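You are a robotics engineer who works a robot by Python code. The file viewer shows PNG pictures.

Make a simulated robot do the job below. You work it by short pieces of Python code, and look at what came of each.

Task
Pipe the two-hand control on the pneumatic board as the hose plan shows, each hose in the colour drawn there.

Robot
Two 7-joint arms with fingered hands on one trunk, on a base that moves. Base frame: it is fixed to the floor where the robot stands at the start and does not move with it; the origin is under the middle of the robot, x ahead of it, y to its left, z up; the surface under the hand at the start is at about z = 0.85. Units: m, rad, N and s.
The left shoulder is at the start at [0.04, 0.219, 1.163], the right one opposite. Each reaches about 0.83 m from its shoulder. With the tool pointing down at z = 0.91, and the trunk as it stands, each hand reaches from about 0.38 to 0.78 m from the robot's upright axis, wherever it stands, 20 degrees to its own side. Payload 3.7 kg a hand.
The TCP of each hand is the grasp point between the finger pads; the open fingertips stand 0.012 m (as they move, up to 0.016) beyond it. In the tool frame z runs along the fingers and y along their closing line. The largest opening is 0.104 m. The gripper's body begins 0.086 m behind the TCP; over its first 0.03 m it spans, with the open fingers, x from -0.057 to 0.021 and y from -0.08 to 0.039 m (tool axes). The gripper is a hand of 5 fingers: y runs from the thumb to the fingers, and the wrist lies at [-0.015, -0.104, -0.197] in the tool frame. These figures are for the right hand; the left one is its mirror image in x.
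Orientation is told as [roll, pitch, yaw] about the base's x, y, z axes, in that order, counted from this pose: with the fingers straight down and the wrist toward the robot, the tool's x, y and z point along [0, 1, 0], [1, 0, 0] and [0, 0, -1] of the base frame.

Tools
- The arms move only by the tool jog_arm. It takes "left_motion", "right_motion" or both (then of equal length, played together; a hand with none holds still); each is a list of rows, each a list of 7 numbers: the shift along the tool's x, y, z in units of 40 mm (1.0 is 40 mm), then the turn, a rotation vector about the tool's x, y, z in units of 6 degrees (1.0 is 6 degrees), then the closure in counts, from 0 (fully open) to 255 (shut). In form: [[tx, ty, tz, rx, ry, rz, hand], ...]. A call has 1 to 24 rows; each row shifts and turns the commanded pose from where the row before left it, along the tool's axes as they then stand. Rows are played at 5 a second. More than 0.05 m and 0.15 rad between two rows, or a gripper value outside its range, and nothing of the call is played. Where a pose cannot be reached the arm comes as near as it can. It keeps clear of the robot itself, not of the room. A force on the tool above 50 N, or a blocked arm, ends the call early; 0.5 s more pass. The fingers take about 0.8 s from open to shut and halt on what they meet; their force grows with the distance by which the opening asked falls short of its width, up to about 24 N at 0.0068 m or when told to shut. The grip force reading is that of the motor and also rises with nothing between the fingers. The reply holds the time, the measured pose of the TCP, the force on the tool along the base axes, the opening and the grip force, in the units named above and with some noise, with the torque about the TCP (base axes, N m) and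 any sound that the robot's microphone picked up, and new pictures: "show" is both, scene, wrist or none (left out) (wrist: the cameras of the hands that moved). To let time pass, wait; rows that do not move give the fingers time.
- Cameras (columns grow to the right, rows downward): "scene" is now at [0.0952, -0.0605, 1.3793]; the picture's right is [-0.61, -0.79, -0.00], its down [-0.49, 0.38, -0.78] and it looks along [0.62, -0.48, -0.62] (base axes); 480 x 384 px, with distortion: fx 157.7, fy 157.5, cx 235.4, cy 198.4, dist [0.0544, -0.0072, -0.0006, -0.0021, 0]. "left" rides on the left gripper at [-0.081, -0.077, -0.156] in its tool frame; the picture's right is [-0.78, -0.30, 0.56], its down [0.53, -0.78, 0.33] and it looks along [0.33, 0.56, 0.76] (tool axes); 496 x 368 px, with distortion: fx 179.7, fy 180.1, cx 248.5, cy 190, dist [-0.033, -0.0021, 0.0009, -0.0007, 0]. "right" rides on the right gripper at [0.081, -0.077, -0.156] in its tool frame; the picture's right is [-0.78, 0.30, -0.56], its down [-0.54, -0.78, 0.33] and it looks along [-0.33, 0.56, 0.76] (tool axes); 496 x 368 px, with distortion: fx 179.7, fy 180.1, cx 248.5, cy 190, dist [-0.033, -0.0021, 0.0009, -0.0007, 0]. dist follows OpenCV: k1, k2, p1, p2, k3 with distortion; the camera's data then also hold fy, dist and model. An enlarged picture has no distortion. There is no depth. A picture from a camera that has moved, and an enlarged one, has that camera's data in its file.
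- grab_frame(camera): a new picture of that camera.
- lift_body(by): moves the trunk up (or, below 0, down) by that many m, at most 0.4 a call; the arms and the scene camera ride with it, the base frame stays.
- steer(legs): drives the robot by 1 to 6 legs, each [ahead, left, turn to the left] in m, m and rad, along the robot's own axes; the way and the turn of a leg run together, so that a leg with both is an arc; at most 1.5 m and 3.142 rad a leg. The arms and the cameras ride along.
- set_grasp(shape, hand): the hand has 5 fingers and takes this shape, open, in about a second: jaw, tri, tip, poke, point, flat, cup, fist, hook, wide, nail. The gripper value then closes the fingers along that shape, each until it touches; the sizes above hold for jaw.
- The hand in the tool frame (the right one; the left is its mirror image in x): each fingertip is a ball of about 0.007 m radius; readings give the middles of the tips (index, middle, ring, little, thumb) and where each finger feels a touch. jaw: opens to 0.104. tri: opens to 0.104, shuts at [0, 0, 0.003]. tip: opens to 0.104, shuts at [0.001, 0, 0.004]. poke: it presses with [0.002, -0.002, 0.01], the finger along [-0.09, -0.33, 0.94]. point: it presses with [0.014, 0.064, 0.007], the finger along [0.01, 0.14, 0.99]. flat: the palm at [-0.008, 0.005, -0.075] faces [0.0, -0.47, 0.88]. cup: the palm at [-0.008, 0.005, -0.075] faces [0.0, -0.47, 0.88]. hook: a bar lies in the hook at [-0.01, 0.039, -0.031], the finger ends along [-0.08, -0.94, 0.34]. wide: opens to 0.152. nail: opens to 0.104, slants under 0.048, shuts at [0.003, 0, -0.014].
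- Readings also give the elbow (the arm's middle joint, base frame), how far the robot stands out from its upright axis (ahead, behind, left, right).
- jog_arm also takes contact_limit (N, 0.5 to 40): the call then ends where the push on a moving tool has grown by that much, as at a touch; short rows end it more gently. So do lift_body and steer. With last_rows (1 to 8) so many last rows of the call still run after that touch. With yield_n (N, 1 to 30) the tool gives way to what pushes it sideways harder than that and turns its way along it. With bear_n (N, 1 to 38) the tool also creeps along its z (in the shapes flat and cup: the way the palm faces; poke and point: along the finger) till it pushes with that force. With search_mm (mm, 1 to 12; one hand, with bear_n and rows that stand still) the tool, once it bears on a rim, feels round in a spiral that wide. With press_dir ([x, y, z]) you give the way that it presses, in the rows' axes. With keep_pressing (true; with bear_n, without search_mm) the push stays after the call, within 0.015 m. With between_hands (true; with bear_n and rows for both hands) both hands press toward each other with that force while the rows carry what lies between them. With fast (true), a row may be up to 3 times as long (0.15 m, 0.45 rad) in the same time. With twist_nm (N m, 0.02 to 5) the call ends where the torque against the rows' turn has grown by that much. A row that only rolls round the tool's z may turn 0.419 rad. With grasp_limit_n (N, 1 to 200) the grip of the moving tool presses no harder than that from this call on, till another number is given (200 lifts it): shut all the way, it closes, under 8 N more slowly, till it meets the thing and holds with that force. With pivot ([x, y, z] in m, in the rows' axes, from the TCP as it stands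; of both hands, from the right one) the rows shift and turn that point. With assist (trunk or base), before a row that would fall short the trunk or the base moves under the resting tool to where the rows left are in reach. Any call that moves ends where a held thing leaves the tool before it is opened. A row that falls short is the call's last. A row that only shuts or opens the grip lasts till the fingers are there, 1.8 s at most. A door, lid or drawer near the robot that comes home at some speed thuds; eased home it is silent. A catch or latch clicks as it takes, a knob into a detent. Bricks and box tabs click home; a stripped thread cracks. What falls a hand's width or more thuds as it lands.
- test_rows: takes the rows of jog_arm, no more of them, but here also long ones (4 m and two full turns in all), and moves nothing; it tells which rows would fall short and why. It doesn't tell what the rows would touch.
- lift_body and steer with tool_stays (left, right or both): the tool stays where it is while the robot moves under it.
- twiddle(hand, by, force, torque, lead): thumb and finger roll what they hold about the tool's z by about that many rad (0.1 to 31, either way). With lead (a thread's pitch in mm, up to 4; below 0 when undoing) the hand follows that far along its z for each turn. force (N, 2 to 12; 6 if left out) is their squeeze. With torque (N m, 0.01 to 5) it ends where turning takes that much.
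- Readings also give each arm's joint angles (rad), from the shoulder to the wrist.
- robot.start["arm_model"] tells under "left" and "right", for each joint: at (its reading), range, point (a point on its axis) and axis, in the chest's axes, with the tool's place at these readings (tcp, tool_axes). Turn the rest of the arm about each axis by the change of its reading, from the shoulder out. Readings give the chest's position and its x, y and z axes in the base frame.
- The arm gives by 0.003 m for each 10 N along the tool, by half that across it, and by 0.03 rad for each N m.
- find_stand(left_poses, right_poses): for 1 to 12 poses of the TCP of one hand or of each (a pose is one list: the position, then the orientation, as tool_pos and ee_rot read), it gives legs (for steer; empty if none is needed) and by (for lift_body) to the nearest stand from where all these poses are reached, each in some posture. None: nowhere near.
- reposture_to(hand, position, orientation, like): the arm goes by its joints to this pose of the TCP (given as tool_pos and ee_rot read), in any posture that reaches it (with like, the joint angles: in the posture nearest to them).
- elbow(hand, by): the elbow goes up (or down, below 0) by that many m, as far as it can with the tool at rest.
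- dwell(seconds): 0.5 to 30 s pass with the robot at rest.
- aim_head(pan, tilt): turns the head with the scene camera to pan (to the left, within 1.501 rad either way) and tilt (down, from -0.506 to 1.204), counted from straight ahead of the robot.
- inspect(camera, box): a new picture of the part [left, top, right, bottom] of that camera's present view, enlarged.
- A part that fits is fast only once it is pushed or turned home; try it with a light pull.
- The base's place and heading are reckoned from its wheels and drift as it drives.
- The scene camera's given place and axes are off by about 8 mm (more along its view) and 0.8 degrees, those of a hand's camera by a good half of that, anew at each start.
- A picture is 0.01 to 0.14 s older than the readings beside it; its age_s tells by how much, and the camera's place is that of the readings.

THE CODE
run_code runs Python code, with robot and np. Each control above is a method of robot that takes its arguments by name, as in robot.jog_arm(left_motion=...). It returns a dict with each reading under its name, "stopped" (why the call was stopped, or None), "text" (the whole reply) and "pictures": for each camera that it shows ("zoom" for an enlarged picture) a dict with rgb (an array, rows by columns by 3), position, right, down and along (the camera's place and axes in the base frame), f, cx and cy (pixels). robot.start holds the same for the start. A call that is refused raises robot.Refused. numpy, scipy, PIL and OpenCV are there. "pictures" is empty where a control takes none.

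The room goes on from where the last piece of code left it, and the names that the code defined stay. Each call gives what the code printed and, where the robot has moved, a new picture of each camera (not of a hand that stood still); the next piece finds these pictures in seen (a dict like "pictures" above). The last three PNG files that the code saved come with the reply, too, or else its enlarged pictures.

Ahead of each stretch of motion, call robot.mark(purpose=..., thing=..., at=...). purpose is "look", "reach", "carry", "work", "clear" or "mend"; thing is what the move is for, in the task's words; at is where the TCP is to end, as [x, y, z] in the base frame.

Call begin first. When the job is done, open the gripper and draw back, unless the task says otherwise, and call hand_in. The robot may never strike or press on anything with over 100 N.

Request:
begin()

```text
The code runs in /workdir/runs/start0.
t: 0.0
left_tool_pos: [0.3563, -0.0578, 1.3716]
left_ee_rot: [0.0, 0.001, -0.001]
left_contact_force: [0.1, 0.4, 0.5]
left_torque: [0.02, 0.01, 0.02]
left_grip_width: 0.1033
left_gripper_force: 0.1
left_shape: jaw
left_fingertips: [[-0.0053, 0.0578, 0.0025], [0.0109, 0.0595, 0.0046], [0.0274, 0.0598, 0.0], [0.0434, 0.0567, -0.0191], [0.0003, -0.0586, 0.0025]]
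left_joint angles: [2.545, 0.044, -1.377, 1.194, 1.812, -1.876, 1.22]
left_elbow: [0.2148, 0.2116, 1.4298]
right_tool_pos: [0.3571, -0.3729, 1.3794]
right_ee_rot: [0.002, 0.0, -0.003]
right_contact_force: [0.3, -0.4, -0.5]
right_torque: [-0.01, -0.04, -0.05]
right_grip_width: 0.1035
right_gripper_force: 0.0
right_shape: jaw
right_fingertips: [[0.0058, 0.0575, 0.0032], [-0.0108, 0.0589, 0.004], [-0.0279, 0.0595, 0.0], [-0.043, 0.0569, -0.0185], [0.0, -0.0592, 0.0022]]
right_joint angles: [0.059, 2.293, 0.681, 1.388, 2.152, -1.635, 0.278]
right_elbow: [0.0422, -0.4475, 1.3857]
trunk travel left (down, up): [-0.4, 0.071]
robot x, y, heading: [-0.0022, 0.0017, -0.001]
stands out: [0.434, 0.344, 0.28, 0.527]
chest position: [0.0013, -0.0022, 1.1627]
chest axes: [[1.0, 0.0, -0.0007], [0.0, 1.0, 0.0019], [0.0007, -0.0019, 1.0]]
head pan, tilt: [-0.661, 0.674]
at 0 s; pictures: scene, right, left
```

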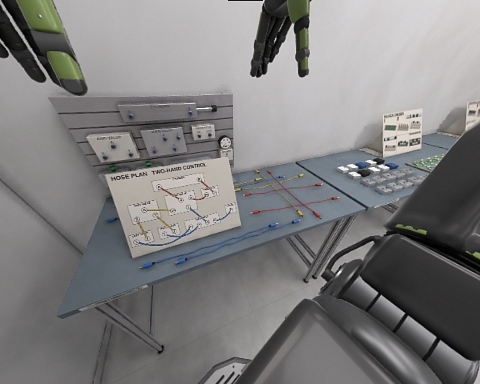

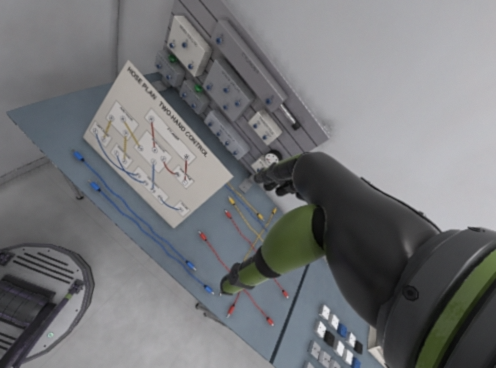

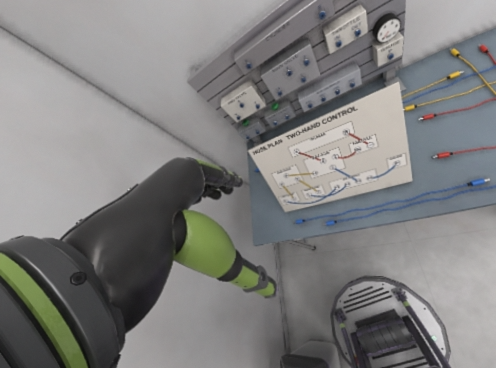

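```python
print(robot.start.keys())
for k,v in robot.start['pictures'].items():
    print(k, {a:(b if a!='rgb' else b.shape) for a,b in v.items()})
print(robot.start['arm_model'])
r=robot.inspect(camera='scene', box=[95,150,245,270])
print(r['text'])
r=robot.inspect(camera='left', box=[245,80,415,220])
r=robot.inspect(camera='left', box=[190,0,420,150])
```

```text
dict_keys(['stopped', 'text', 't', 'left_tool_pos', 'left_ee_rot', 'left_contact_force', 'left_torque', 'left_grip_width', 'left_gripper_force', 'left_shape', 'left_fingertips', 'left_joint angles', 'left_elbow', 'right_tool_pos', 'right_ee_rot', 'right_contact_force', 'right_torque', 'right_grip_width', 'right_gripper_force', 'right_shape', 'right_fingertips', 'right_joint angles', 'right_elbow', 'trunk travel left (down, up)', 'robot x, y, heading', 'stands out', 'chest position', 'chest axes', 'head pan, tilt', 'pictures', 'arm_model'])
scene {'position': array([ 0.0952, -0.0605,  1.3793]), 'right': array([-0.6145, -0.7889, -0.0011]), 'down': array([-0.4924,  0.3846, -0.7808]), 'along': array([ 0.6164, -0.4792, -0.6248]), 'f': 157.7, 'cx': 235.4, 'cy': 198.4, 'fy': 157.5, 'dist': array([ 0.0544, -0.0072, -0.0006, -0.0021,  0.    ]), 'model': 'radial', 'age_s': 0.043, 'rgb': (384, 480, 3)}
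right {'position': array([ 0.28  , -0.292 ,  1.5348]), 'right': array([ 0.2957, -0.778 ,  0.5541]), 'down': array([-0.7775, -0.5331, -0.3336]), 'along': array([ 0.555 , -0.3322, -0.7627]), 'f': 179.7, 'cx': 248.5, 'cy': 190.0, 'fy': 180.1, 'dist': array([-0.033 , -0.0021,  0.0009, -0.0007,  0.    ]), 'model': 'radial', 'age_s': 0.041, 'rgb': (368, 496, 3)}
left {'position': array([ 0.2778, -0.1402,  1.529 ]), 'right': array([-0.2961, -0.7768, -0.5558]), 'down': array([-0.7774,  0.5341, -0.3323]), 'along': array([ 0.5549,  0.3336, -0.762 ]), 'f': 179.7, 'cx': 248.5, 'cy': 190.0, 'fy': 180.1, 'dist': array([-0.033 , -0.0021,  0.0009, -0.0007,  0.    ]), 'model': 'radial', 'age_s': 0.028, 'rgb': (368, 496, 3)}
{'left': {'at': [2.54417, 0.04416, -1.37706, 1.19293, 1.81078, -1.87553, 1.21946], 'range': [[-1.15192, 2.96706], [-0.40143, 2.56563], [-2.56563, 2.56563], [0.03491, 2.51327], [-2.86234, 2.86234], [-2.00713, 2.00713], [-3.00197, 3.00197]], 'point': [[0.0392, 0.1529, 0.0003], [0.0392, 0.2214, 0.0002], [0.0926, 0.2257, 0.0788], [0.2146, 0.2163, 0.2652], [0.2337, 0.1406, 0.3207], [0.25, -0.0374, 0.4084], [0.2831, -0.0376, 0.3645]], 'axis': [[0.0, -1.0, 0.0019], [-0.8271, 0.0011, 0.562], [-0.5615, -0.0457, -0.8262], [0.8164, -0.1934, -0.5441], [-0.0817, 0.894, -0.4405], [-0.7493, -0.3465, -0.5643], [-0.6023, 0.0026, 0.7982]], 'slides': [False, False, False, False, False, False, False], 'tcp': [0.3546, -0.0531, 0.2113], 'tool_axes': [[-0.0004, 1.0, -0.0036], [1.0, 0.0004, 0.0007], [0.0007, -0.0036, -1.0]]}, 'right': {'at': [0.05952, 2.29266, 0.6805, 1.38806, 2.15112, -1.6345, 0.27733], 'range': [[-1.15192, 2.96706], [-0.40143, 2.56563], [-2.56563, 2.56563], [0.03491, 2.51327], [-2.86234, 2.86234], [-2.00713, 2.00713], [-3.00197, 3.00197]], 'point': [[0.0392, -0.1484, 0.0009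], [0.0392, -0.2169, 0.001], [0.0354, -0.2882, 0.0639], [0.0416, -0.4462, 0.2211], [0.1063, -0.4368, 0.2911], [0.2512, -0.3823, 0.4163], [0.2843, -0.3825, 0.3724]], 'axis': [[0.0, -1.0, 0.0019], [-0.9982, -0.0001, -0.0601], [-0.0397, -0.7493, 0.6611], [-0.6632, 0.5147, 0.5435], [0.7278, 0.2738, 0.6288], [0.2174, -0.9617, 0.1671], [0.6028, -0.0024, -0.7979]], 'slides': [False, False, False, False, False, False, False], 'tcp': [0.3559, -0.3679, 0.2192], 'tool_axes': [[0.001, 1.0, -0.0022], [1.0, -0.001, 0.0012], [0.0012, -0.0022, -1.0]]}}
3.22 times; it has an f, cx and cy of its own
at 0 s; pictures: 002_zoom.png, 003_zoom.png, 004_zoom.png
```

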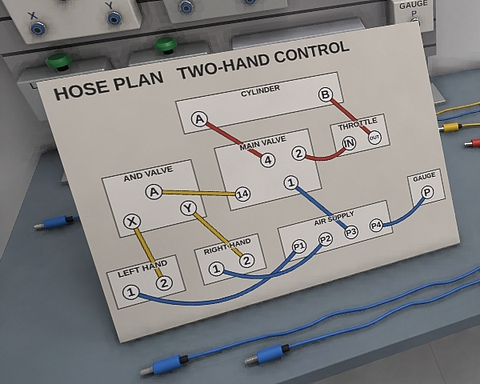

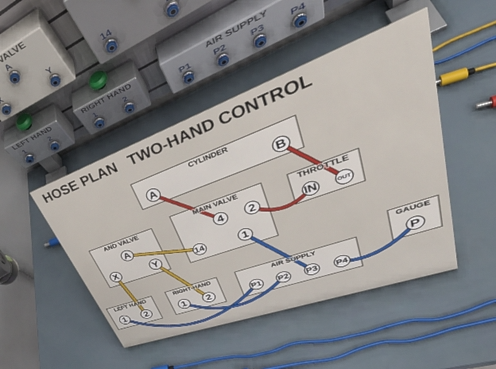

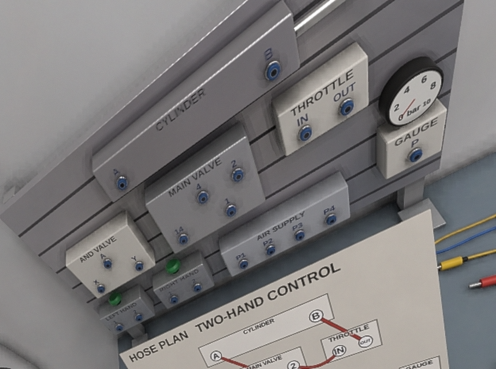

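```python
r=robot.inspect(camera='scene', box=[220,140,360,250])
r=robot.inspect(camera='scene', box=[40,80,260,250])
r=robot.inspect(camera='scene', box=[50,180,300,330])
```

```text
at 0 s; pictures: 005_zoom.png, 006_zoom.png, 007_zoom.png
```

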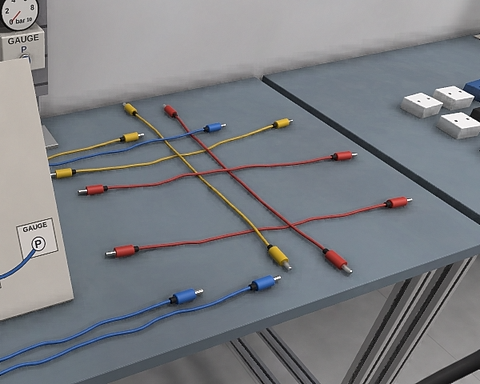

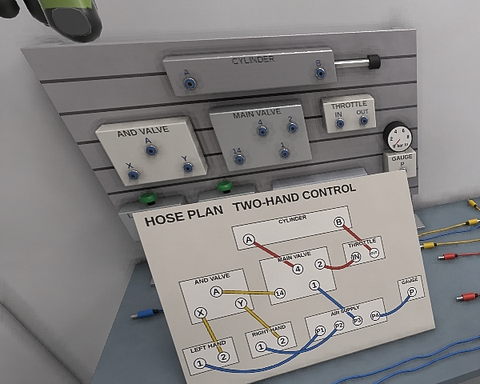

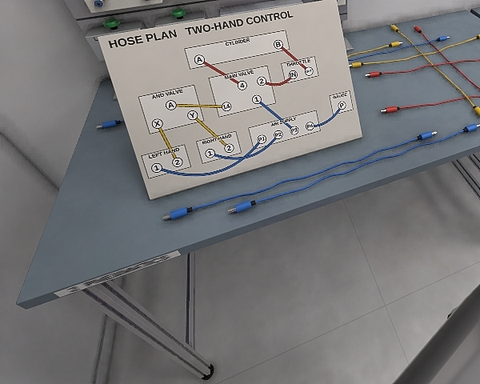

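```python
r=robot.inspect(camera='left', box=[376,20,496,220])
r=robot.inspect(camera='right', box=[160,150,320,340])
r=robot.inspect(camera='right', box=[40,0,330,220])
```

```text
at 0 s; pictures: 008_zoom.png, 009_zoom.png, 010_zoom.png
```

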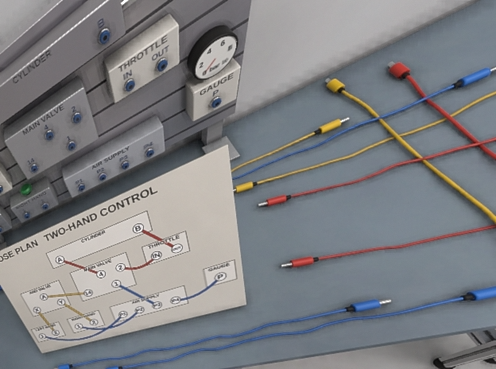

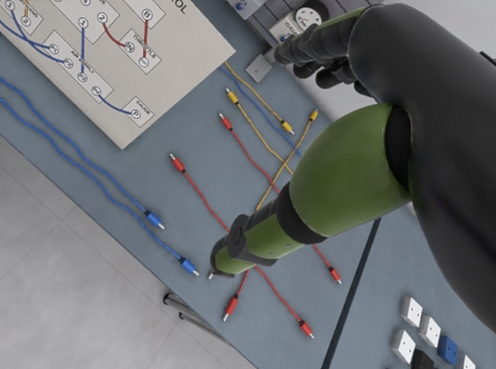

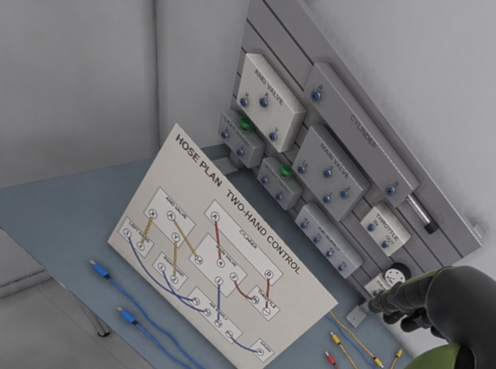

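```python
import cv2, PIL.Image as Im
from scipy.spatial.transform import Rotation as Rot
from scipy.optimize import least_squares
np.set_printoptions(precision=4, suppress=True, linewidth=160)
def KD(p):
    K=np.array([[p['f'],0,p['cx']],[0,p.get('fy',p['f']) or p['f'],p['cy']],[0,0,1.]])
    d=p.get('dist',None)
    d=np.zeros(5) if d is None else np.array(d,float)
    return K,d
def Rcam(p):
    R=np.array([p['right'],p['down'],p['along']]).T
    U,S,Vt=np.linalg.svd(R); return U@Vt
def ray(p,uv):
    K,d=KD(p)
    n=cv2.undistortPointsIter(np.array([[uv]],float),K,d,None,None,(cv2.TERM_CRITERIA_COUNT|cv2.TERM_CRITERIA_EPS,100,1e-10))[0,0]
    v=Rcam(p)@np.array([n[0],n[1],1.]); return np.array(p['position'],float), v/np.linalg.norm(v)
def proj(p,X):
    K,d=KD(p); X=np.atleast_2d(np.array(X,float))
    Xc=(X-p['position'])@Rcam(p)
    uv,_=cv2.projectPoints(Xc,np.zeros(3),np.zeros(3),K,d); return uv[:,0].squeeze()
def onz(p,uv,z):
    o,v=ray(p,uv); return o+v*(z-o[2])/v[2]
def onplane(p,uv,P0,n):
    o,v=ray(p,uv); return o+v*np.dot(np.array(P0)-o,n)/np.dot(v,n)
def tri(obs):
    A=np.zeros((3,3));b=np.zeros(3); rs=[ray(p,uv) for p,uv in obs]
    for o,v in rs:
        M=np.eye(3)-np.outer(v,v);A+=M;b+=M@o
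    X=np.linalg.solve(A,b)
    return X,[round(float(np.linalg.norm(np.cross(X-o,v))),4) for o,v in rs]
S0=robot.start['pictures']
sc,L,Rr=S0['scene'],S0['left'],S0['right']
print('plan BL',tri([(sc,(132,258)),(L,(285,212)),(Rr,(83,137))]))
print('plan TL',tri([(sc,(105.5,172)),(L,(249,150)),(Rr,(129,60))]))
print('plan TR',tri([(sc,(229,157)),(L,(400,82)),(Rr,(235,175))]))
print('plan BR',tri([(sc,(239,225)),(L,(412,181)),(Rr,(173,228))]))
print('table corner',tri([(sc,(57,317)),(L,(254,246)),(Rr,(6,113))]))
for uv in [(57,317),(367,210),(296,162),(108,195)]:
    print(uv,onz(sc,uv,0.85))
print(robot.start['text'])
```

```text
plan BL (array([0.5722, 0.0357, 0.8539]), [0.0017, 0.0016, 0.0004])
plan TL (array([ 0.7076, -0.0154,  1.1228]), [0.0016, 0.0012, 0.0021])
plan TR (array([ 0.6024, -0.4201,  1.1044]), [0.0019, 0.0055, 0.0073])
plan BR (array([ 0.4487, -0.363 ,  0.8585]), [0.0063, 0.0038, 0.0028])
table corner (array([0.5124, 0.2247, 0.8473]), [0.003, 0.0026, 0.0009])
(57, 317) [0.5089 0.2198 0.85  ]
(367, 210) [ 0.1589 -0.9083  0.85  ]
(296, 162) [ 0.6818 -1.0895  0.85  ]
(108, 195) [1.0581 0.0513 0.85  ]
t: 0.0
left_tool_pos: [0.3563, -0.0578, 1.3716]
left_ee_rot: [0.0, 0.001, -0.001]
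left_contact_force: [0.1, 0.4, 0.5]
left_torque: [0.02, 0.01, 0.02]
left_grip_width: 0.1033
left_gripper_force: 0.1
left_shape: jaw
left_fingertips: [[-0.0053, 0.0578, 0.0025], [0.0109, 0.0595, 0.0046], [0.0274, 0.0598, 0.0], [0.0434, 0.0567, -0.0191], [0.0003, -0.0586, 0.0025]]
left_joint angles: [2.545, 0.044, -1.377, 1.194, 1.812, -1.876, 1.22]
left_elbow: [0.2148, 0.2116, 1.4298]
right_tool_pos: [0.3571, -0.3729, 1.3794]
right_ee_rot: [0.002, 0.0, -0.003]
right_contact_force: [0.3, -0.4, -0.5]
right_torque: [-0.01, -0.04, -0.05]
right_grip_width: 0.1035
right_gripper_force: 0.0
right_shape: jaw
right_fingertips: [[0.0058, 0.0575, 0.0032], [-0.0108, 0.0589, 0.004], [-0.0279, 0.0595, 0.0], [-0.043, 0.0569, -0.0185], [0.0, -0.0592, 0.0022]]
right_joint angles: [0.059, 2.293, 0.681, 1.388, 2.152, -1.635, 0.278]
right_elbow: [0.0422, -0.4475, 1.3857]
trunk travel left (down, up): [-0.4, 0.071]
robot x, y, heading: [-0.0022, 0.0017, -0.001]
stands out: [0.434, 0.344, 0.28, 0.527]
chest position: [0.0013, -0.0022, 1.1627]
chest axes: [[1.0, 0.0, -0.0007], [0.0, 1.0, 0.0019], [0.0007, -0.0019, 1.0]]
head pan, tilt: [-0.661, 0.674]
at 0 s; pictures: none, as the robot has not moved
```

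```python
import os
def Z(cam,box):
    return robot.inspect(camera=cam,box=box)['pictures']['zoom']
def save(p,name,scale=2,pts=None):
    im=p['rgb'] if isinstance(p,dict) else p
    im=cv2.resize(np.ascontiguousarray(im),None,fx=scale,fy=scale,interpolation=cv2.INTER_CUBIC)
    if pts is not None:
        for q in np.atleast_2d(pts):
            c=(int(round((q[0]+.5)*scale-.5)),int(round((q[1]+.5)*scale-.5)))
            cv2.drawMarker(im,c,(0,255,0),cv2.MARKER_CROSS,9,1)
    Im.fromarray(im).save(name)
zs=Z('scene',[80,85,240,200]); zl=Z('left',[205,0,415,150]); zr=Z('right',[140,10,300,190])
save(zs,'a.png');save(zl,'b.png');save(zr,'c.png')
for z in (zs,zl,zr): print({a:(b if a!='rgb' else b.shape) for a,b in z.items()})
```

```text
{'position': array([ 0.0952, -0.0605,  1.3793]), 'right': array([-0.6145, -0.7889, -0.0011]), 'down': array([-0.4924,  0.3846, -0.7808]), 'along': array([ 0.6164, -0.4792, -0.6248]), 'f': 495.0, 'cx': 465.3, 'cy': 363.0, 'age_s': 0.043, 'rgb': (384, 480, 3)}
{'position': array([ 0.2778, -0.1402,  1.529 ]), 'right': array([-0.2961, -0.7768, -0.5558]), 'down': array([-0.7774,  0.5341, -0.3323]), 'along': array([ 0.5549,  0.3336, -0.762 ]), 'f': 387.5, 'cx': 98.0, 'cy': 454.1, 'age_s': 0.028, 'rgb': (369, 496, 3)}
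{'position': array([ 0.28  , -0.292 ,  1.5348]), 'right': array([ 0.2957, -0.778 ,  0.5541]), 'down': array([-0.7775, -0.5331, -0.3336]), 'along': array([ 0.555 , -0.3322, -0.7627]), 'f': 347.6, 'cx': 306.6, 'cy': 368.7, 'age_s': 0.041, 'rgb': (369, 496, 3)}
at 0 s; pictures: a.png, b.png, c.png
```

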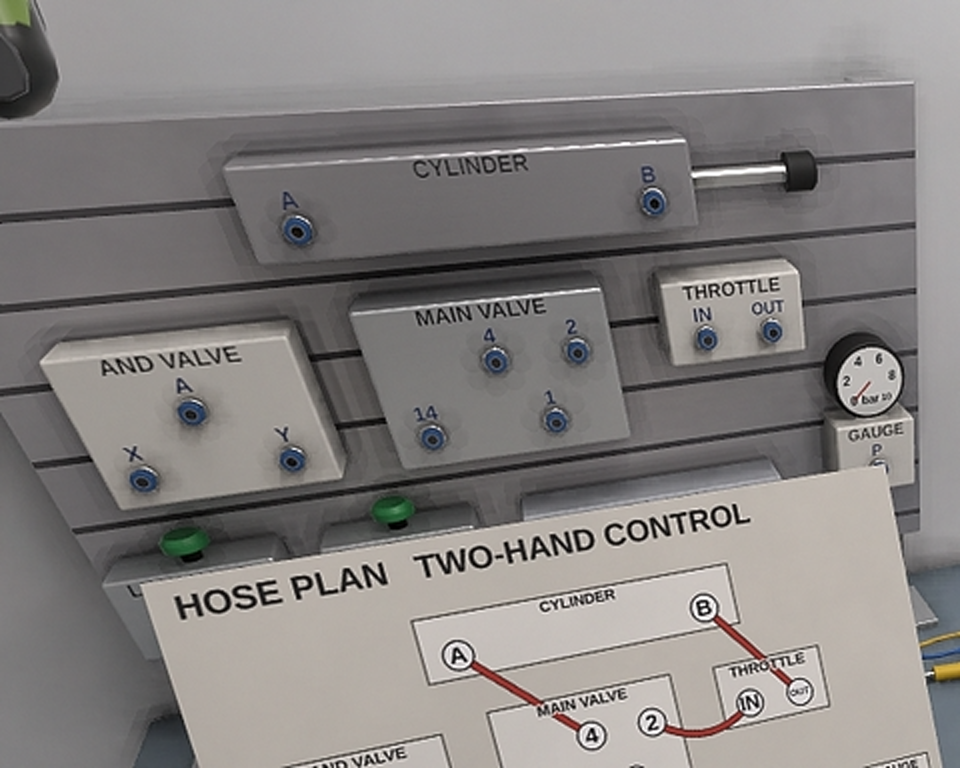

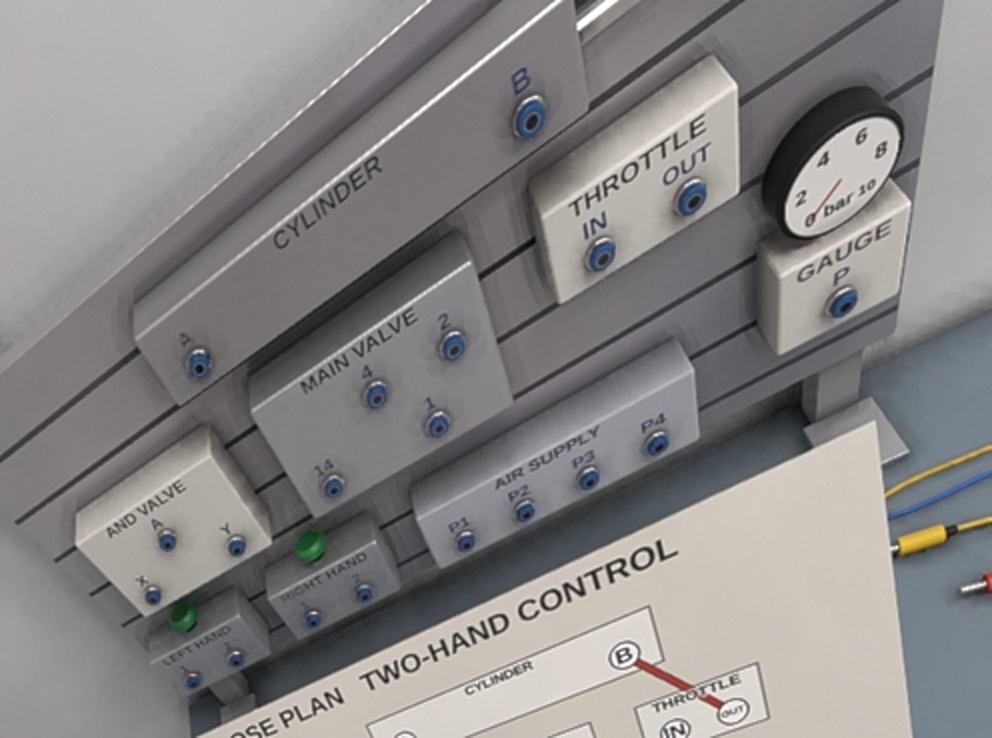

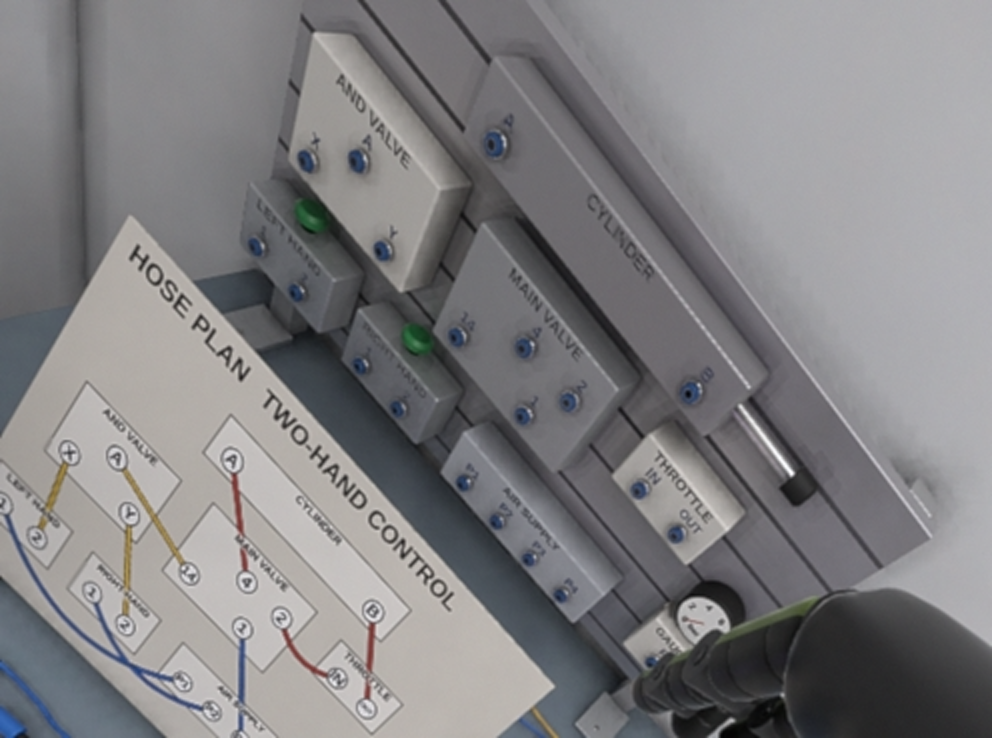

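```python
def h(uv,s=2): return ((uv[0]+.5)/s-.5,(uv[1]+.5)/s-.5)
PS={'cA':(297,232),'cB':(653,203),'aA':(191,413),'aX':(143,481),'aY':(292,460),'m4':(495,362),'m2':(577,352),'m14':(432,438),'m1':(556,421),'tI':(707,340),'tO':(771,332)}
PL={'cA':(199,367),'cB':(530,121),'aA':(167,541),'aX':(152,596),'aY':(236,546),'m4':(376,395),'m2':(453,347),'m14':(333,488),'m1':(438,427),'tI':(601,257),'tO':(692,201),'gP':(843,304),'P1':(465,542),'P2':(525,512),'P3':(589,479),'P4':(657,444),'L1':(193,681),'L2':(235,660),'R1':(313,620),'R2':(364,594)}
PR={'cA':(494,145),'cB':(689,393),'aA':(357,161),'aX':(306,161),'aY':(382,251),'m4':(525,349),'m2':(569,402),'m14':(457,338),'m1':(523,415),'tI':(639,490),'tO':(675,535),'P1':(463,482),'P2':(497,522),'P3':(529,559),'P4':(561,595),'L1':(256,246),'L2':(296,293),'R1':(360,366),'R2':(398,409),'gP':(652,662)}
th=np.arctan2(-0.296,0.955)
def T(X,th=None):
    th=TH if th is None else th
    X=np.array(X,float);c,s=np.cos(th),np.sin(th); return np.stack([c*X[...,0]+s*X[...,1],-s*X[...,0]+c*X[...,1],X[...,2]],-1)
TH=th
port0={}
for k in PL:
    obs=[(zl,h(PL[k])),(zr,h(PR[k]))]
    X2,e2=tri(obs)
    if k in PS: obs.append((zs,h(PS[k])))
    X,e=tri(obs); port0[k]=X
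    print(k,X,T(X),e,T(X2),e2)
```

```text
cA [ 0.8821 -0.1625  1.2358] [0.8907 0.106  1.2358] [0.001, 0.004, 0.0037] [0.8769 0.1013 1.2447] [0.0012, 0.0012]
cB [ 0.818  -0.3783  1.2353] [ 0.8933 -0.1192  1.2353] [0.0027, 0.003, 0.0018] [ 0.8763 -0.1196  1.2452] [0.0014, 0.0014]
aA [ 0.9095 -0.0654  1.1338] [0.8881 0.2068 1.1338] [0.0011, 0.0038, 0.0042] [0.8753 0.2004 1.1446] [0.0007, 0.0007]
aX [ 0.9228 -0.0215  1.093 ] [0.8879 0.2526 1.093 ] [0.0015, 0.0036, 0.0047] [0.8767 0.2466 1.1035] [0.0002, 0.0002]
aY [ 0.8966 -0.1095  1.0929] [0.8889 0.1609 1.0929] [0.0012, 0.0034, 0.0038] [0.8771 0.1561 1.1036] [0.0004, 0.0004]
m4 [ 0.8569 -0.2545  1.141 ] [0.8939 0.0106 1.141 ] [0.0015, 0.0027, 0.002] [0.8812 0.0079 1.1508] [0.0007, 0.0007]
m2 [ 0.8391 -0.3092  1.1416] [ 0.893  -0.0469  1.1416] [0.0018, 0.0029, 0.0017] [ 0.8797 -0.0485  1.1517] [0.0013, 0.0013]
m14 [ 0.87   -0.1992  1.0939] [0.89   0.0673 1.0939] [0.0006, 0.0026, 0.0022] [0.8815 0.065  1.1015] [0.0009, 0.0009]
m1 [ 0.8441 -0.283   1.0942] [ 0.89   -0.0204  1.0942] [0.0015, 0.0033, 0.0019] [ 0.8803 -0.0217  1.1027] [0.002, 0.002]
tI [ 0.8116 -0.4014  1.1389] [ 0.8941 -0.1432  1.1389] [0.0023, 0.0027, 0.0013] [ 0.8803 -0.1428  1.1492] [0.0016, 0.0016]
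tO [ 0.7951 -0.4497  1.1394] [ 0.8926 -0.1941  1.1394] [0.0031, 0.0022, 0.0017] [ 0.879  -0.1933  1.1493] [0.0017, 0.0017]
gP [ 0.7606 -0.5249  1.022 ] [ 0.8819 -0.2762  1.022 ] [0.0022, 0.0022] [ 0.8819 -0.2762  1.022 ] [0.0022, 0.0022]
P1 [ 0.8382 -0.2685  0.9865] [ 0.8801 -0.0083  0.9865] [0.0017, 0.0017] [ 0.8801 -0.0083  0.9865] [0.0017, 0.0017]
P2 [ 0.8273 -0.3185  0.9815] [ 0.8845 -0.0593  0.9815] [0.0015, 0.0015] [ 0.8845 -0.0593  0.9815] [0.0015, 0.0015]
P3 [ 0.8091 -0.3659  0.985 ] [ 0.8812 -0.11    0.985 ] [0.0015, 0.0015] [ 0.8812 -0.11    0.985 ] [0.0015, 0.0015]
P4 [ 0.7957 -0.4142  0.9841] [ 0.8827 -0.16    0.9841] [0.0016, 0.0016] [ 0.8827 -0.16    0.9841] [0.0016, 0.0016]
L1 [0.9194 0.0071 0.989 ] [0.8761 0.2789 0.989 ] [0.0009, 0.0009] [0.8761 0.2789 0.989 ] [0.0009, 0.0009]
L2 [ 0.9112 -0.0411  0.982 ] [0.8825 0.2305 0.982 ] [0.0006, 0.0006] [0.8825 0.2305 0.982 ] [0.0006, 0.0006]
R1 [ 0.8817 -0.1267  0.9853] [0.8797 0.1401 0.9853] [0.0009, 0.0009] [0.8797 0.1401 0.9853] [0.0009, 0.0009]
R2 [ 0.8685 -0.1776  0.9832] [0.8822 0.0875 0.9832] [0.0011, 0.0011] [0.8822 0.0875 0.9832] [0.0011, 0.0011]
at 0 s; pictures: none, as the robot has not moved
```

```python
z1=Z('left',[260,220,496,368]); z2=Z('right',[0,170,250,368]); z3=Z('scene',[40,200,400,384])
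save(z1,'a.png');save(z2,'b.png');save(z3,'c.png')
```

```text
at 0 s; pictures: a.png, b.png, c.png
```

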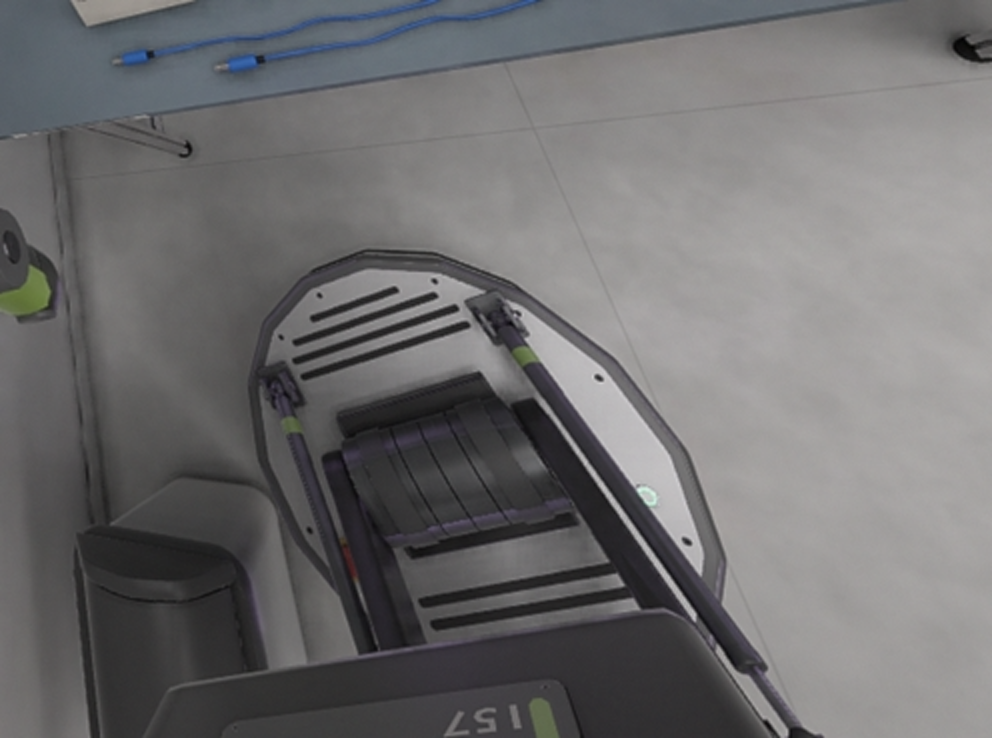

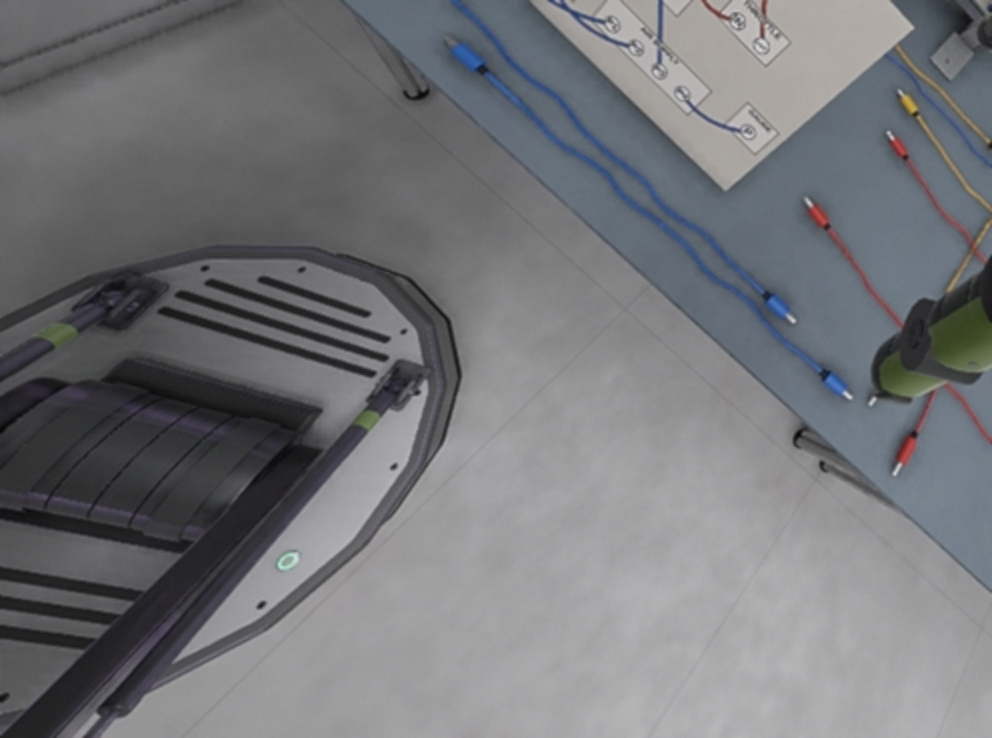

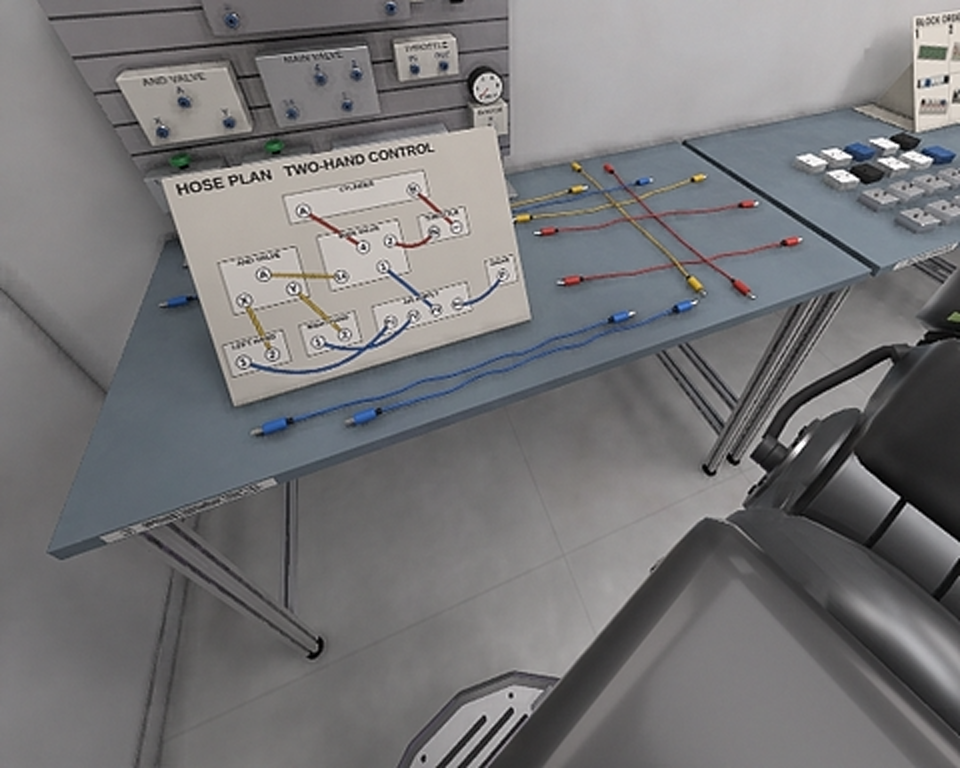

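```python
z1=Z('scene',[355,100,435,164]); z2=Z('scene',[80,180,160,244]); z3=Z('scene',[215,150,295,214])
save(z1,'a.png');save(z2,'b.png');save(z3,'c.png')
for n,uv in dict(legL=(318,655),legR=(710,472),legR2=(735,462)).items():
    print(n,T(onz(Z('scene',[40,200,400,384]),h(uv),0.0)))
```

```text
legL [0.4621 0.3251 0.    ]
legR [ 0.4768 -0.7957  0.    ]
legR2 [ 0.474  -0.8878  0.    ]
at 0 s; pictures: a.png, b.png, c.png
```

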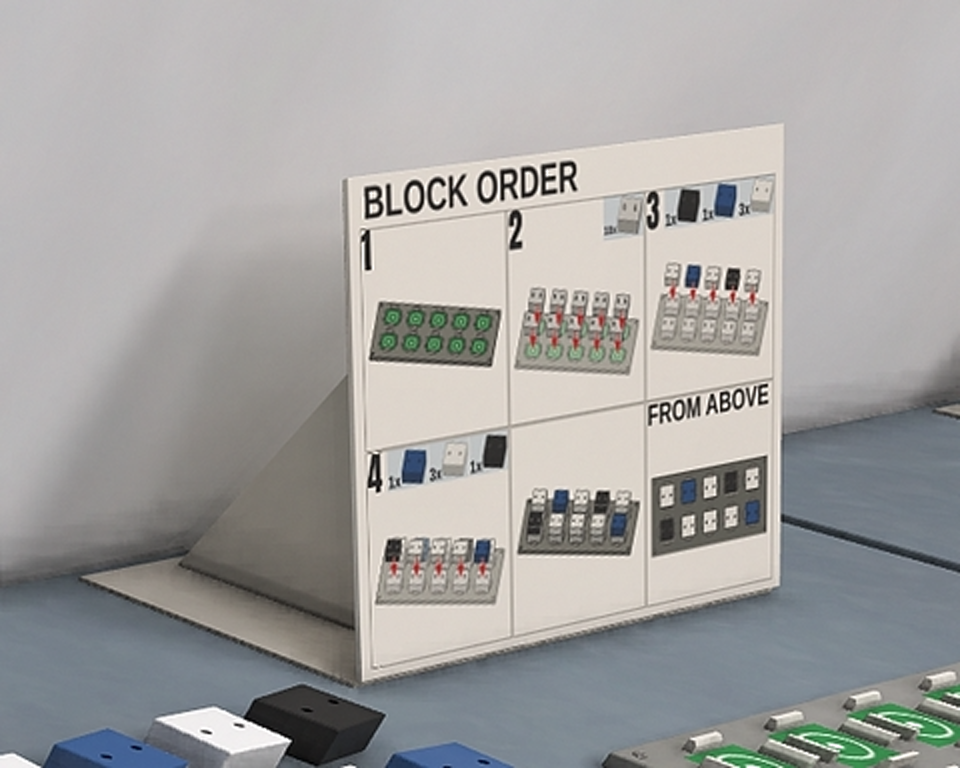

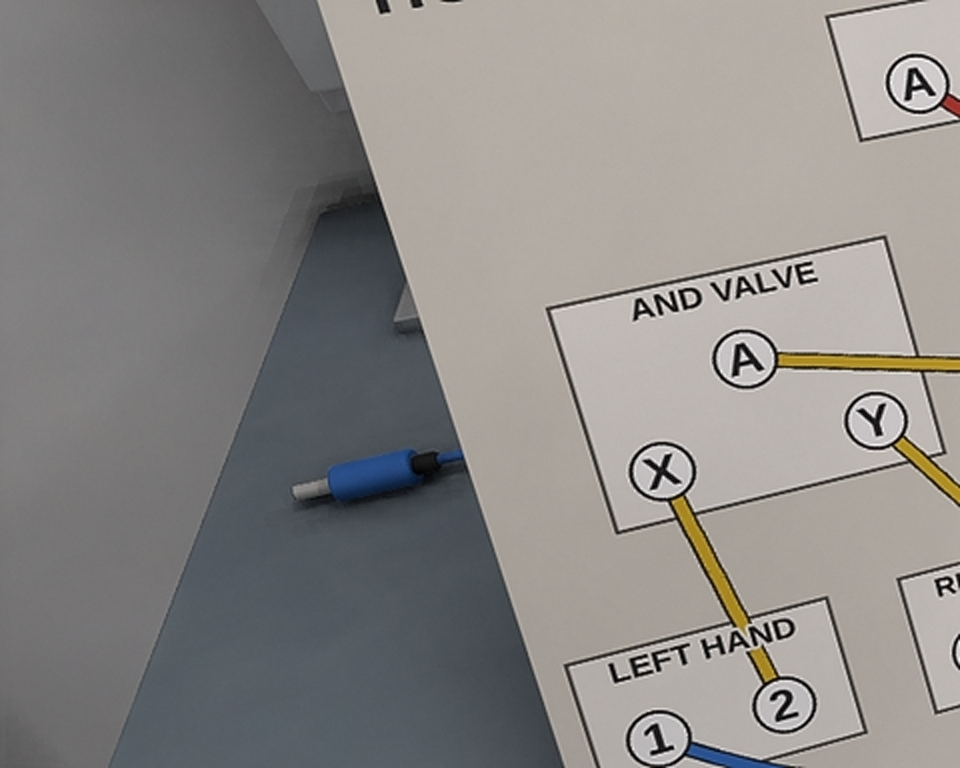

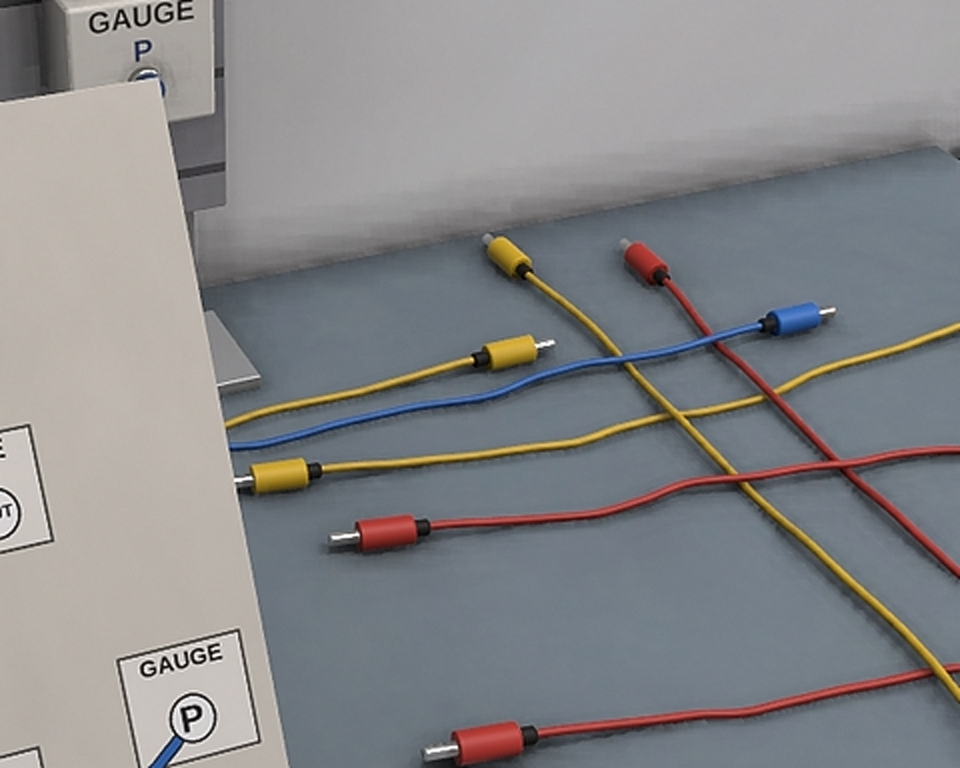

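```python
zA=z3; zB=z2
z4=Z('scene',[265,150,345,214]); z5=Z('scene',[260,185,340,249]); z6=Z('scene',[125,230,205,294])
save(z4,'a.png');save(z5,'b.png');save(z6,'c.png')
def tz(p,uv,z=0.858): return T(onz(p,h(uv),z))
print('red front left: tip, body0, body1, relief',[tz(zA,q) for q in [(424,754),(455,748),(521,738),(538,735)]])
print('red mid left',[tz(zA,q) for q in [(329,541),(358,536),(415,529),(431,527)]])
print('yel left',[tz(zA,q) for q in [(251,480),(307,473),(323,470)]])
print('yel2 right',[tz(zA,q) for q in [(554,344),(535,348),(486,356),(473,360)]])
print('blue right',[tz(zA,q) for q in [(835,311),(818,314),(777,322),(762,325)]])
print('yel u far',[tz(zA,q) for q in [(486,237),(495,245),(521,266),(529,273)]])
print('red u far',[tz(zA,q) for q in [(622,242),(631,250),(657,272),(666,279)]])
print('blue left',[tz(zB,q) for q in [(293,493),(331,486),(415,467),(440,461)]])
print('dia',np.linalg.norm(tz(zA,(486,724))-tz(zA,(490,761))))
```

```text
red front left: tip, body0, body1, relief [array([ 0.5909, -0.2861,  0.858 ]), array([ 0.5897, -0.299 ,  0.858 ]), array([ 0.5856, -0.3261,  0.858 ]), array([ 0.5847, -0.3332,  0.858 ])]
red mid left [array([ 0.7318, -0.3042,  0.858 ]), array([ 0.7306, -0.3179,  0.858 ]), array([ 0.7262, -0.3443,  0.858 ]), array([ 0.725 , -0.3517,  0.858 ])]
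yel left [array([ 0.7884, -0.2881,  0.858 ]), array([ 0.7843, -0.3149,  0.858 ]), array([ 0.7839, -0.3229,  0.858 ])]
yel2 right [array([ 0.8459, -0.4787,  0.858 ]), array([ 0.8459, -0.4677,  0.858 ]), array([ 0.8479, -0.4404,  0.858 ]), array([ 0.8468, -0.4324,  0.858 ])]
blue right [array([ 0.8224, -0.6349,  0.858 ]), array([ 0.8229, -0.6246,  0.858 ]), array([ 0.8236, -0.5996,  0.858 ]), array([ 0.8238, -0.5905,  0.858 ])]
yel u far [array([ 0.9623, -0.497 ,  0.858 ]), array([ 0.9521, -0.4976,  0.858 ]), array([ 0.9254, -0.5003,  0.858 ]), array([ 0.9169, -0.5009,  0.858 ])]
red u far [array([ 0.9297, -0.5663,  0.858 ]), array([ 0.9197, -0.5664,  0.858 ]), array([ 0.8928, -0.5674,  0.858 ]), array([ 0.8843, -0.568 ,  0.858 ])]
blue left [array([0.7702, 0.33  , 0.858 ]), array([0.7693, 0.3176, 0.858 ]), array([0.7693, 0.2903, 0.858 ]), array([0.7695, 0.282 , 0.858 ])]
dia 0.02126757351234059
at 0 s; pictures: a.png, b.png, c.png
```

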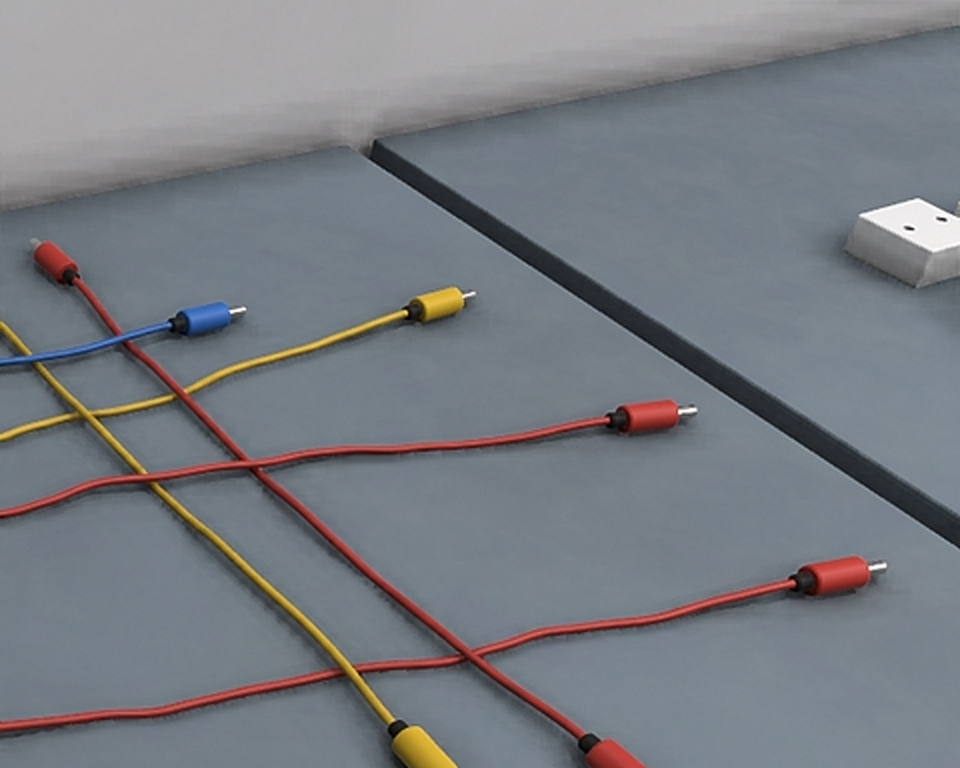

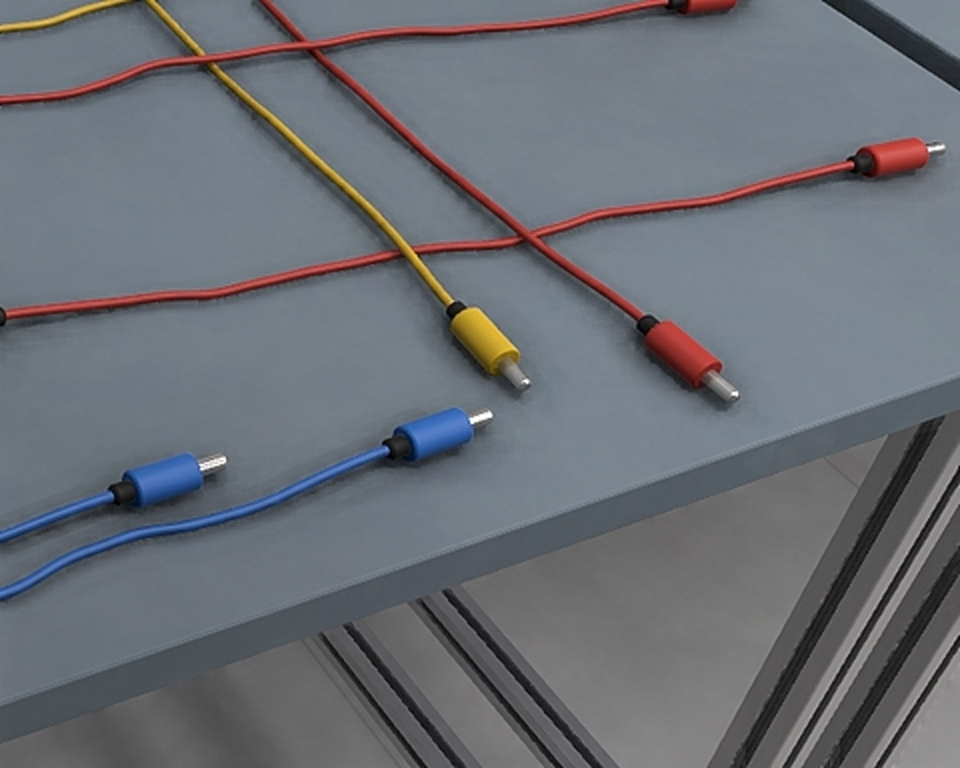

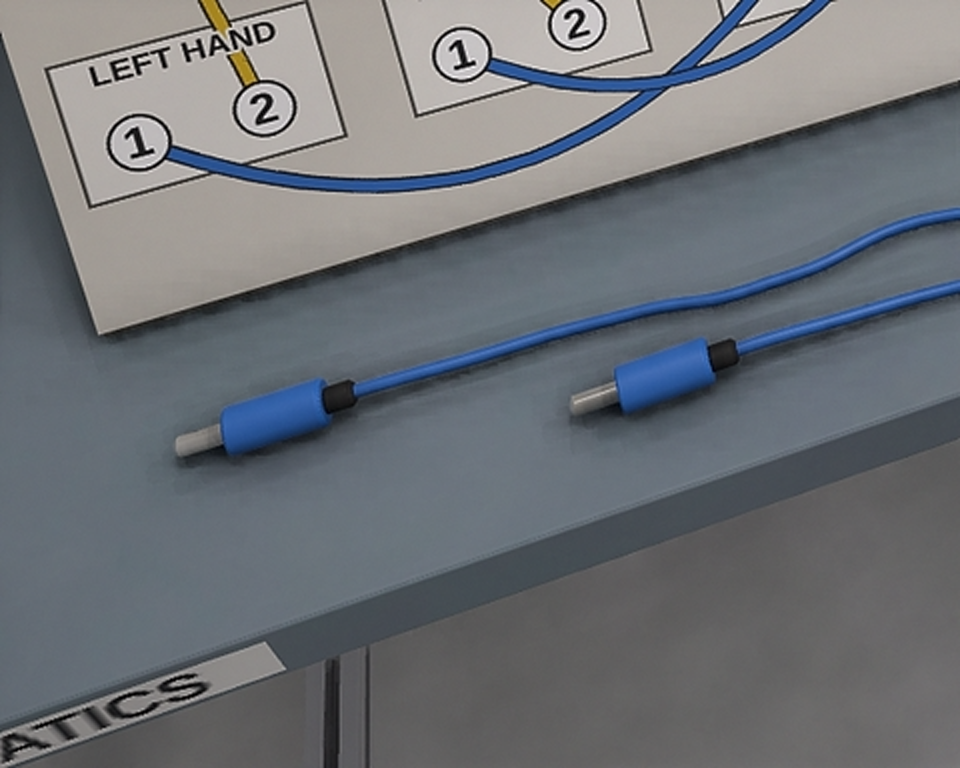

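```python
print('yel right',[tz(z4,q) for q in [(476,295),(460,299),(420,310),(407,314)]])
print('red mid right',[tz(z4,q) for q in [(697,411),(676,413),(624,419),(608,421)]])
print('red front right',[tz(z4,q) for q in [(887,567),(866,571),(810,580),(793,583)]])
print('yel u near',[tz(z5,q) for q in [(527,387),(505,360),(464,319),(452,304)]])
print('red u near',[tz(z5,q) for q in [(736,398),(708,374),(657,334),(641,319)]])
print('blue B right',[tz(z5,q) for q in [(492,415),(468,423),(404,444),(387,450)]])
print('blue A right',[tz(z5,q) for q in [(226,461),(197,469),(131,490),(112,496)]])
print('blue A left',[tz(z6,q) for q in [(176,447),(223,433),(326,401),(356,392)]])
print('blue B left',[tz(z6,q) for q in [(571,405),(618,390),(710,360),(738,351)]])
# plug diameter
def width(p,a,b,X):
    o,v1=ray(p,h(a));o,v2=ray(p,h(b)); return np.arccos(v1@v2)*np.linalg.norm(X-o)
X=onz(z6,h((275,417)),0.858)
print(width(z6,(268,393),(282,440),X), width(z6,(197,429),(203,451),X), width(z6,(450,357),(454,370),X))
for uv in [(0,704),(960,374)]: print('front edge',T(onz(z5,h(uv),0.85)))
for uv in [(0,725),(960,393)]: print('front edge',T(onz(z6,h(uv),0.85)))
print('back',T(onz(z4,h((347,145)),0.85)),T(onz(zB,h((320,214)),0.85)), 'foot',T(onz(zB,h((395,322)),0.856)),T(onz(zA,h((260,380)),0.856)))
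```

```text
yel right [array([ 0.7917, -0.7607,  0.858 ]), array([ 0.7913, -0.7498,  0.858 ]), array([ 0.7895, -0.7222,  0.858 ]), array([ 0.7885, -0.7131,  0.858 ])]
red mid right [array([ 0.661 , -0.7872,  0.858 ]), array([ 0.6632, -0.7762,  0.858 ]), array([ 0.6681, -0.7484,  0.858 ]), array([ 0.6695, -0.7398,  0.858 ])]
red front right [array([ 0.5337, -0.7721,  0.858 ]), array([ 0.5348, -0.761 ,  0.858 ]), array([ 0.5387, -0.7329,  0.858 ]), array([ 0.5398, -0.7243,  0.858 ])]
yel u near [array([ 0.4792, -0.501 ,  0.858 ]), array([ 0.4941, -0.5028,  0.858 ]), array([ 0.5189, -0.5027,  0.858 ]), array([ 0.5278, -0.5038,  0.858 ])]
red u near [array([ 0.4463, -0.5713,  0.858 ]), array([ 0.4602, -0.5708,  0.858 ]), array([ 0.4848, -0.5683,  0.858 ]), array([ 0.4939, -0.5685,  0.858 ])]
blue B right [array([ 0.4718, -0.4789,  0.858 ]), array([ 0.4716, -0.4679,  0.858 ]), array([ 0.4713, -0.4389,  0.858 ]), array([ 0.471 , -0.4312,  0.858 ])]
blue A right [array([ 0.4874, -0.3726,  0.858 ]), array([ 0.4877, -0.3606,  0.858 ]), array([ 0.4875, -0.3329,  0.858 ]), array([ 0.4874, -0.325 ,  0.858 ])]
blue A left [array([0.4843, 0.1739, 0.858 ]), array([0.4841, 0.1617, 0.858 ]), array([0.4841, 0.1344, 0.858 ]), array([0.484 , 0.1264, 0.858 ])]
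blue B left [array([0.4578, 0.0683, 0.858 ]), array([0.4578, 0.0552, 0.858 ]), array([0.458, 0.029, 0.858]), array([0.458, 0.021, 0.858])]
0.013792519105324145 0.006285383246218875 0.003979569045939427
front edge [ 0.4275 -0.2497  0.85  ]
front edge [ 0.4307 -0.6712  0.85  ]
front edge [0.424  0.2135 0.85  ]
front edge [ 0.4265 -0.0376  0.85  ]
back [ 0.9813 -0.82    0.85  ] [0.9709 0.3635 0.85  ] foot [0.8682 0.3144 0.856 ] [ 0.8709 -0.3243  0.856 ]
at 0 s; pictures: none, as the robot has not moved
```

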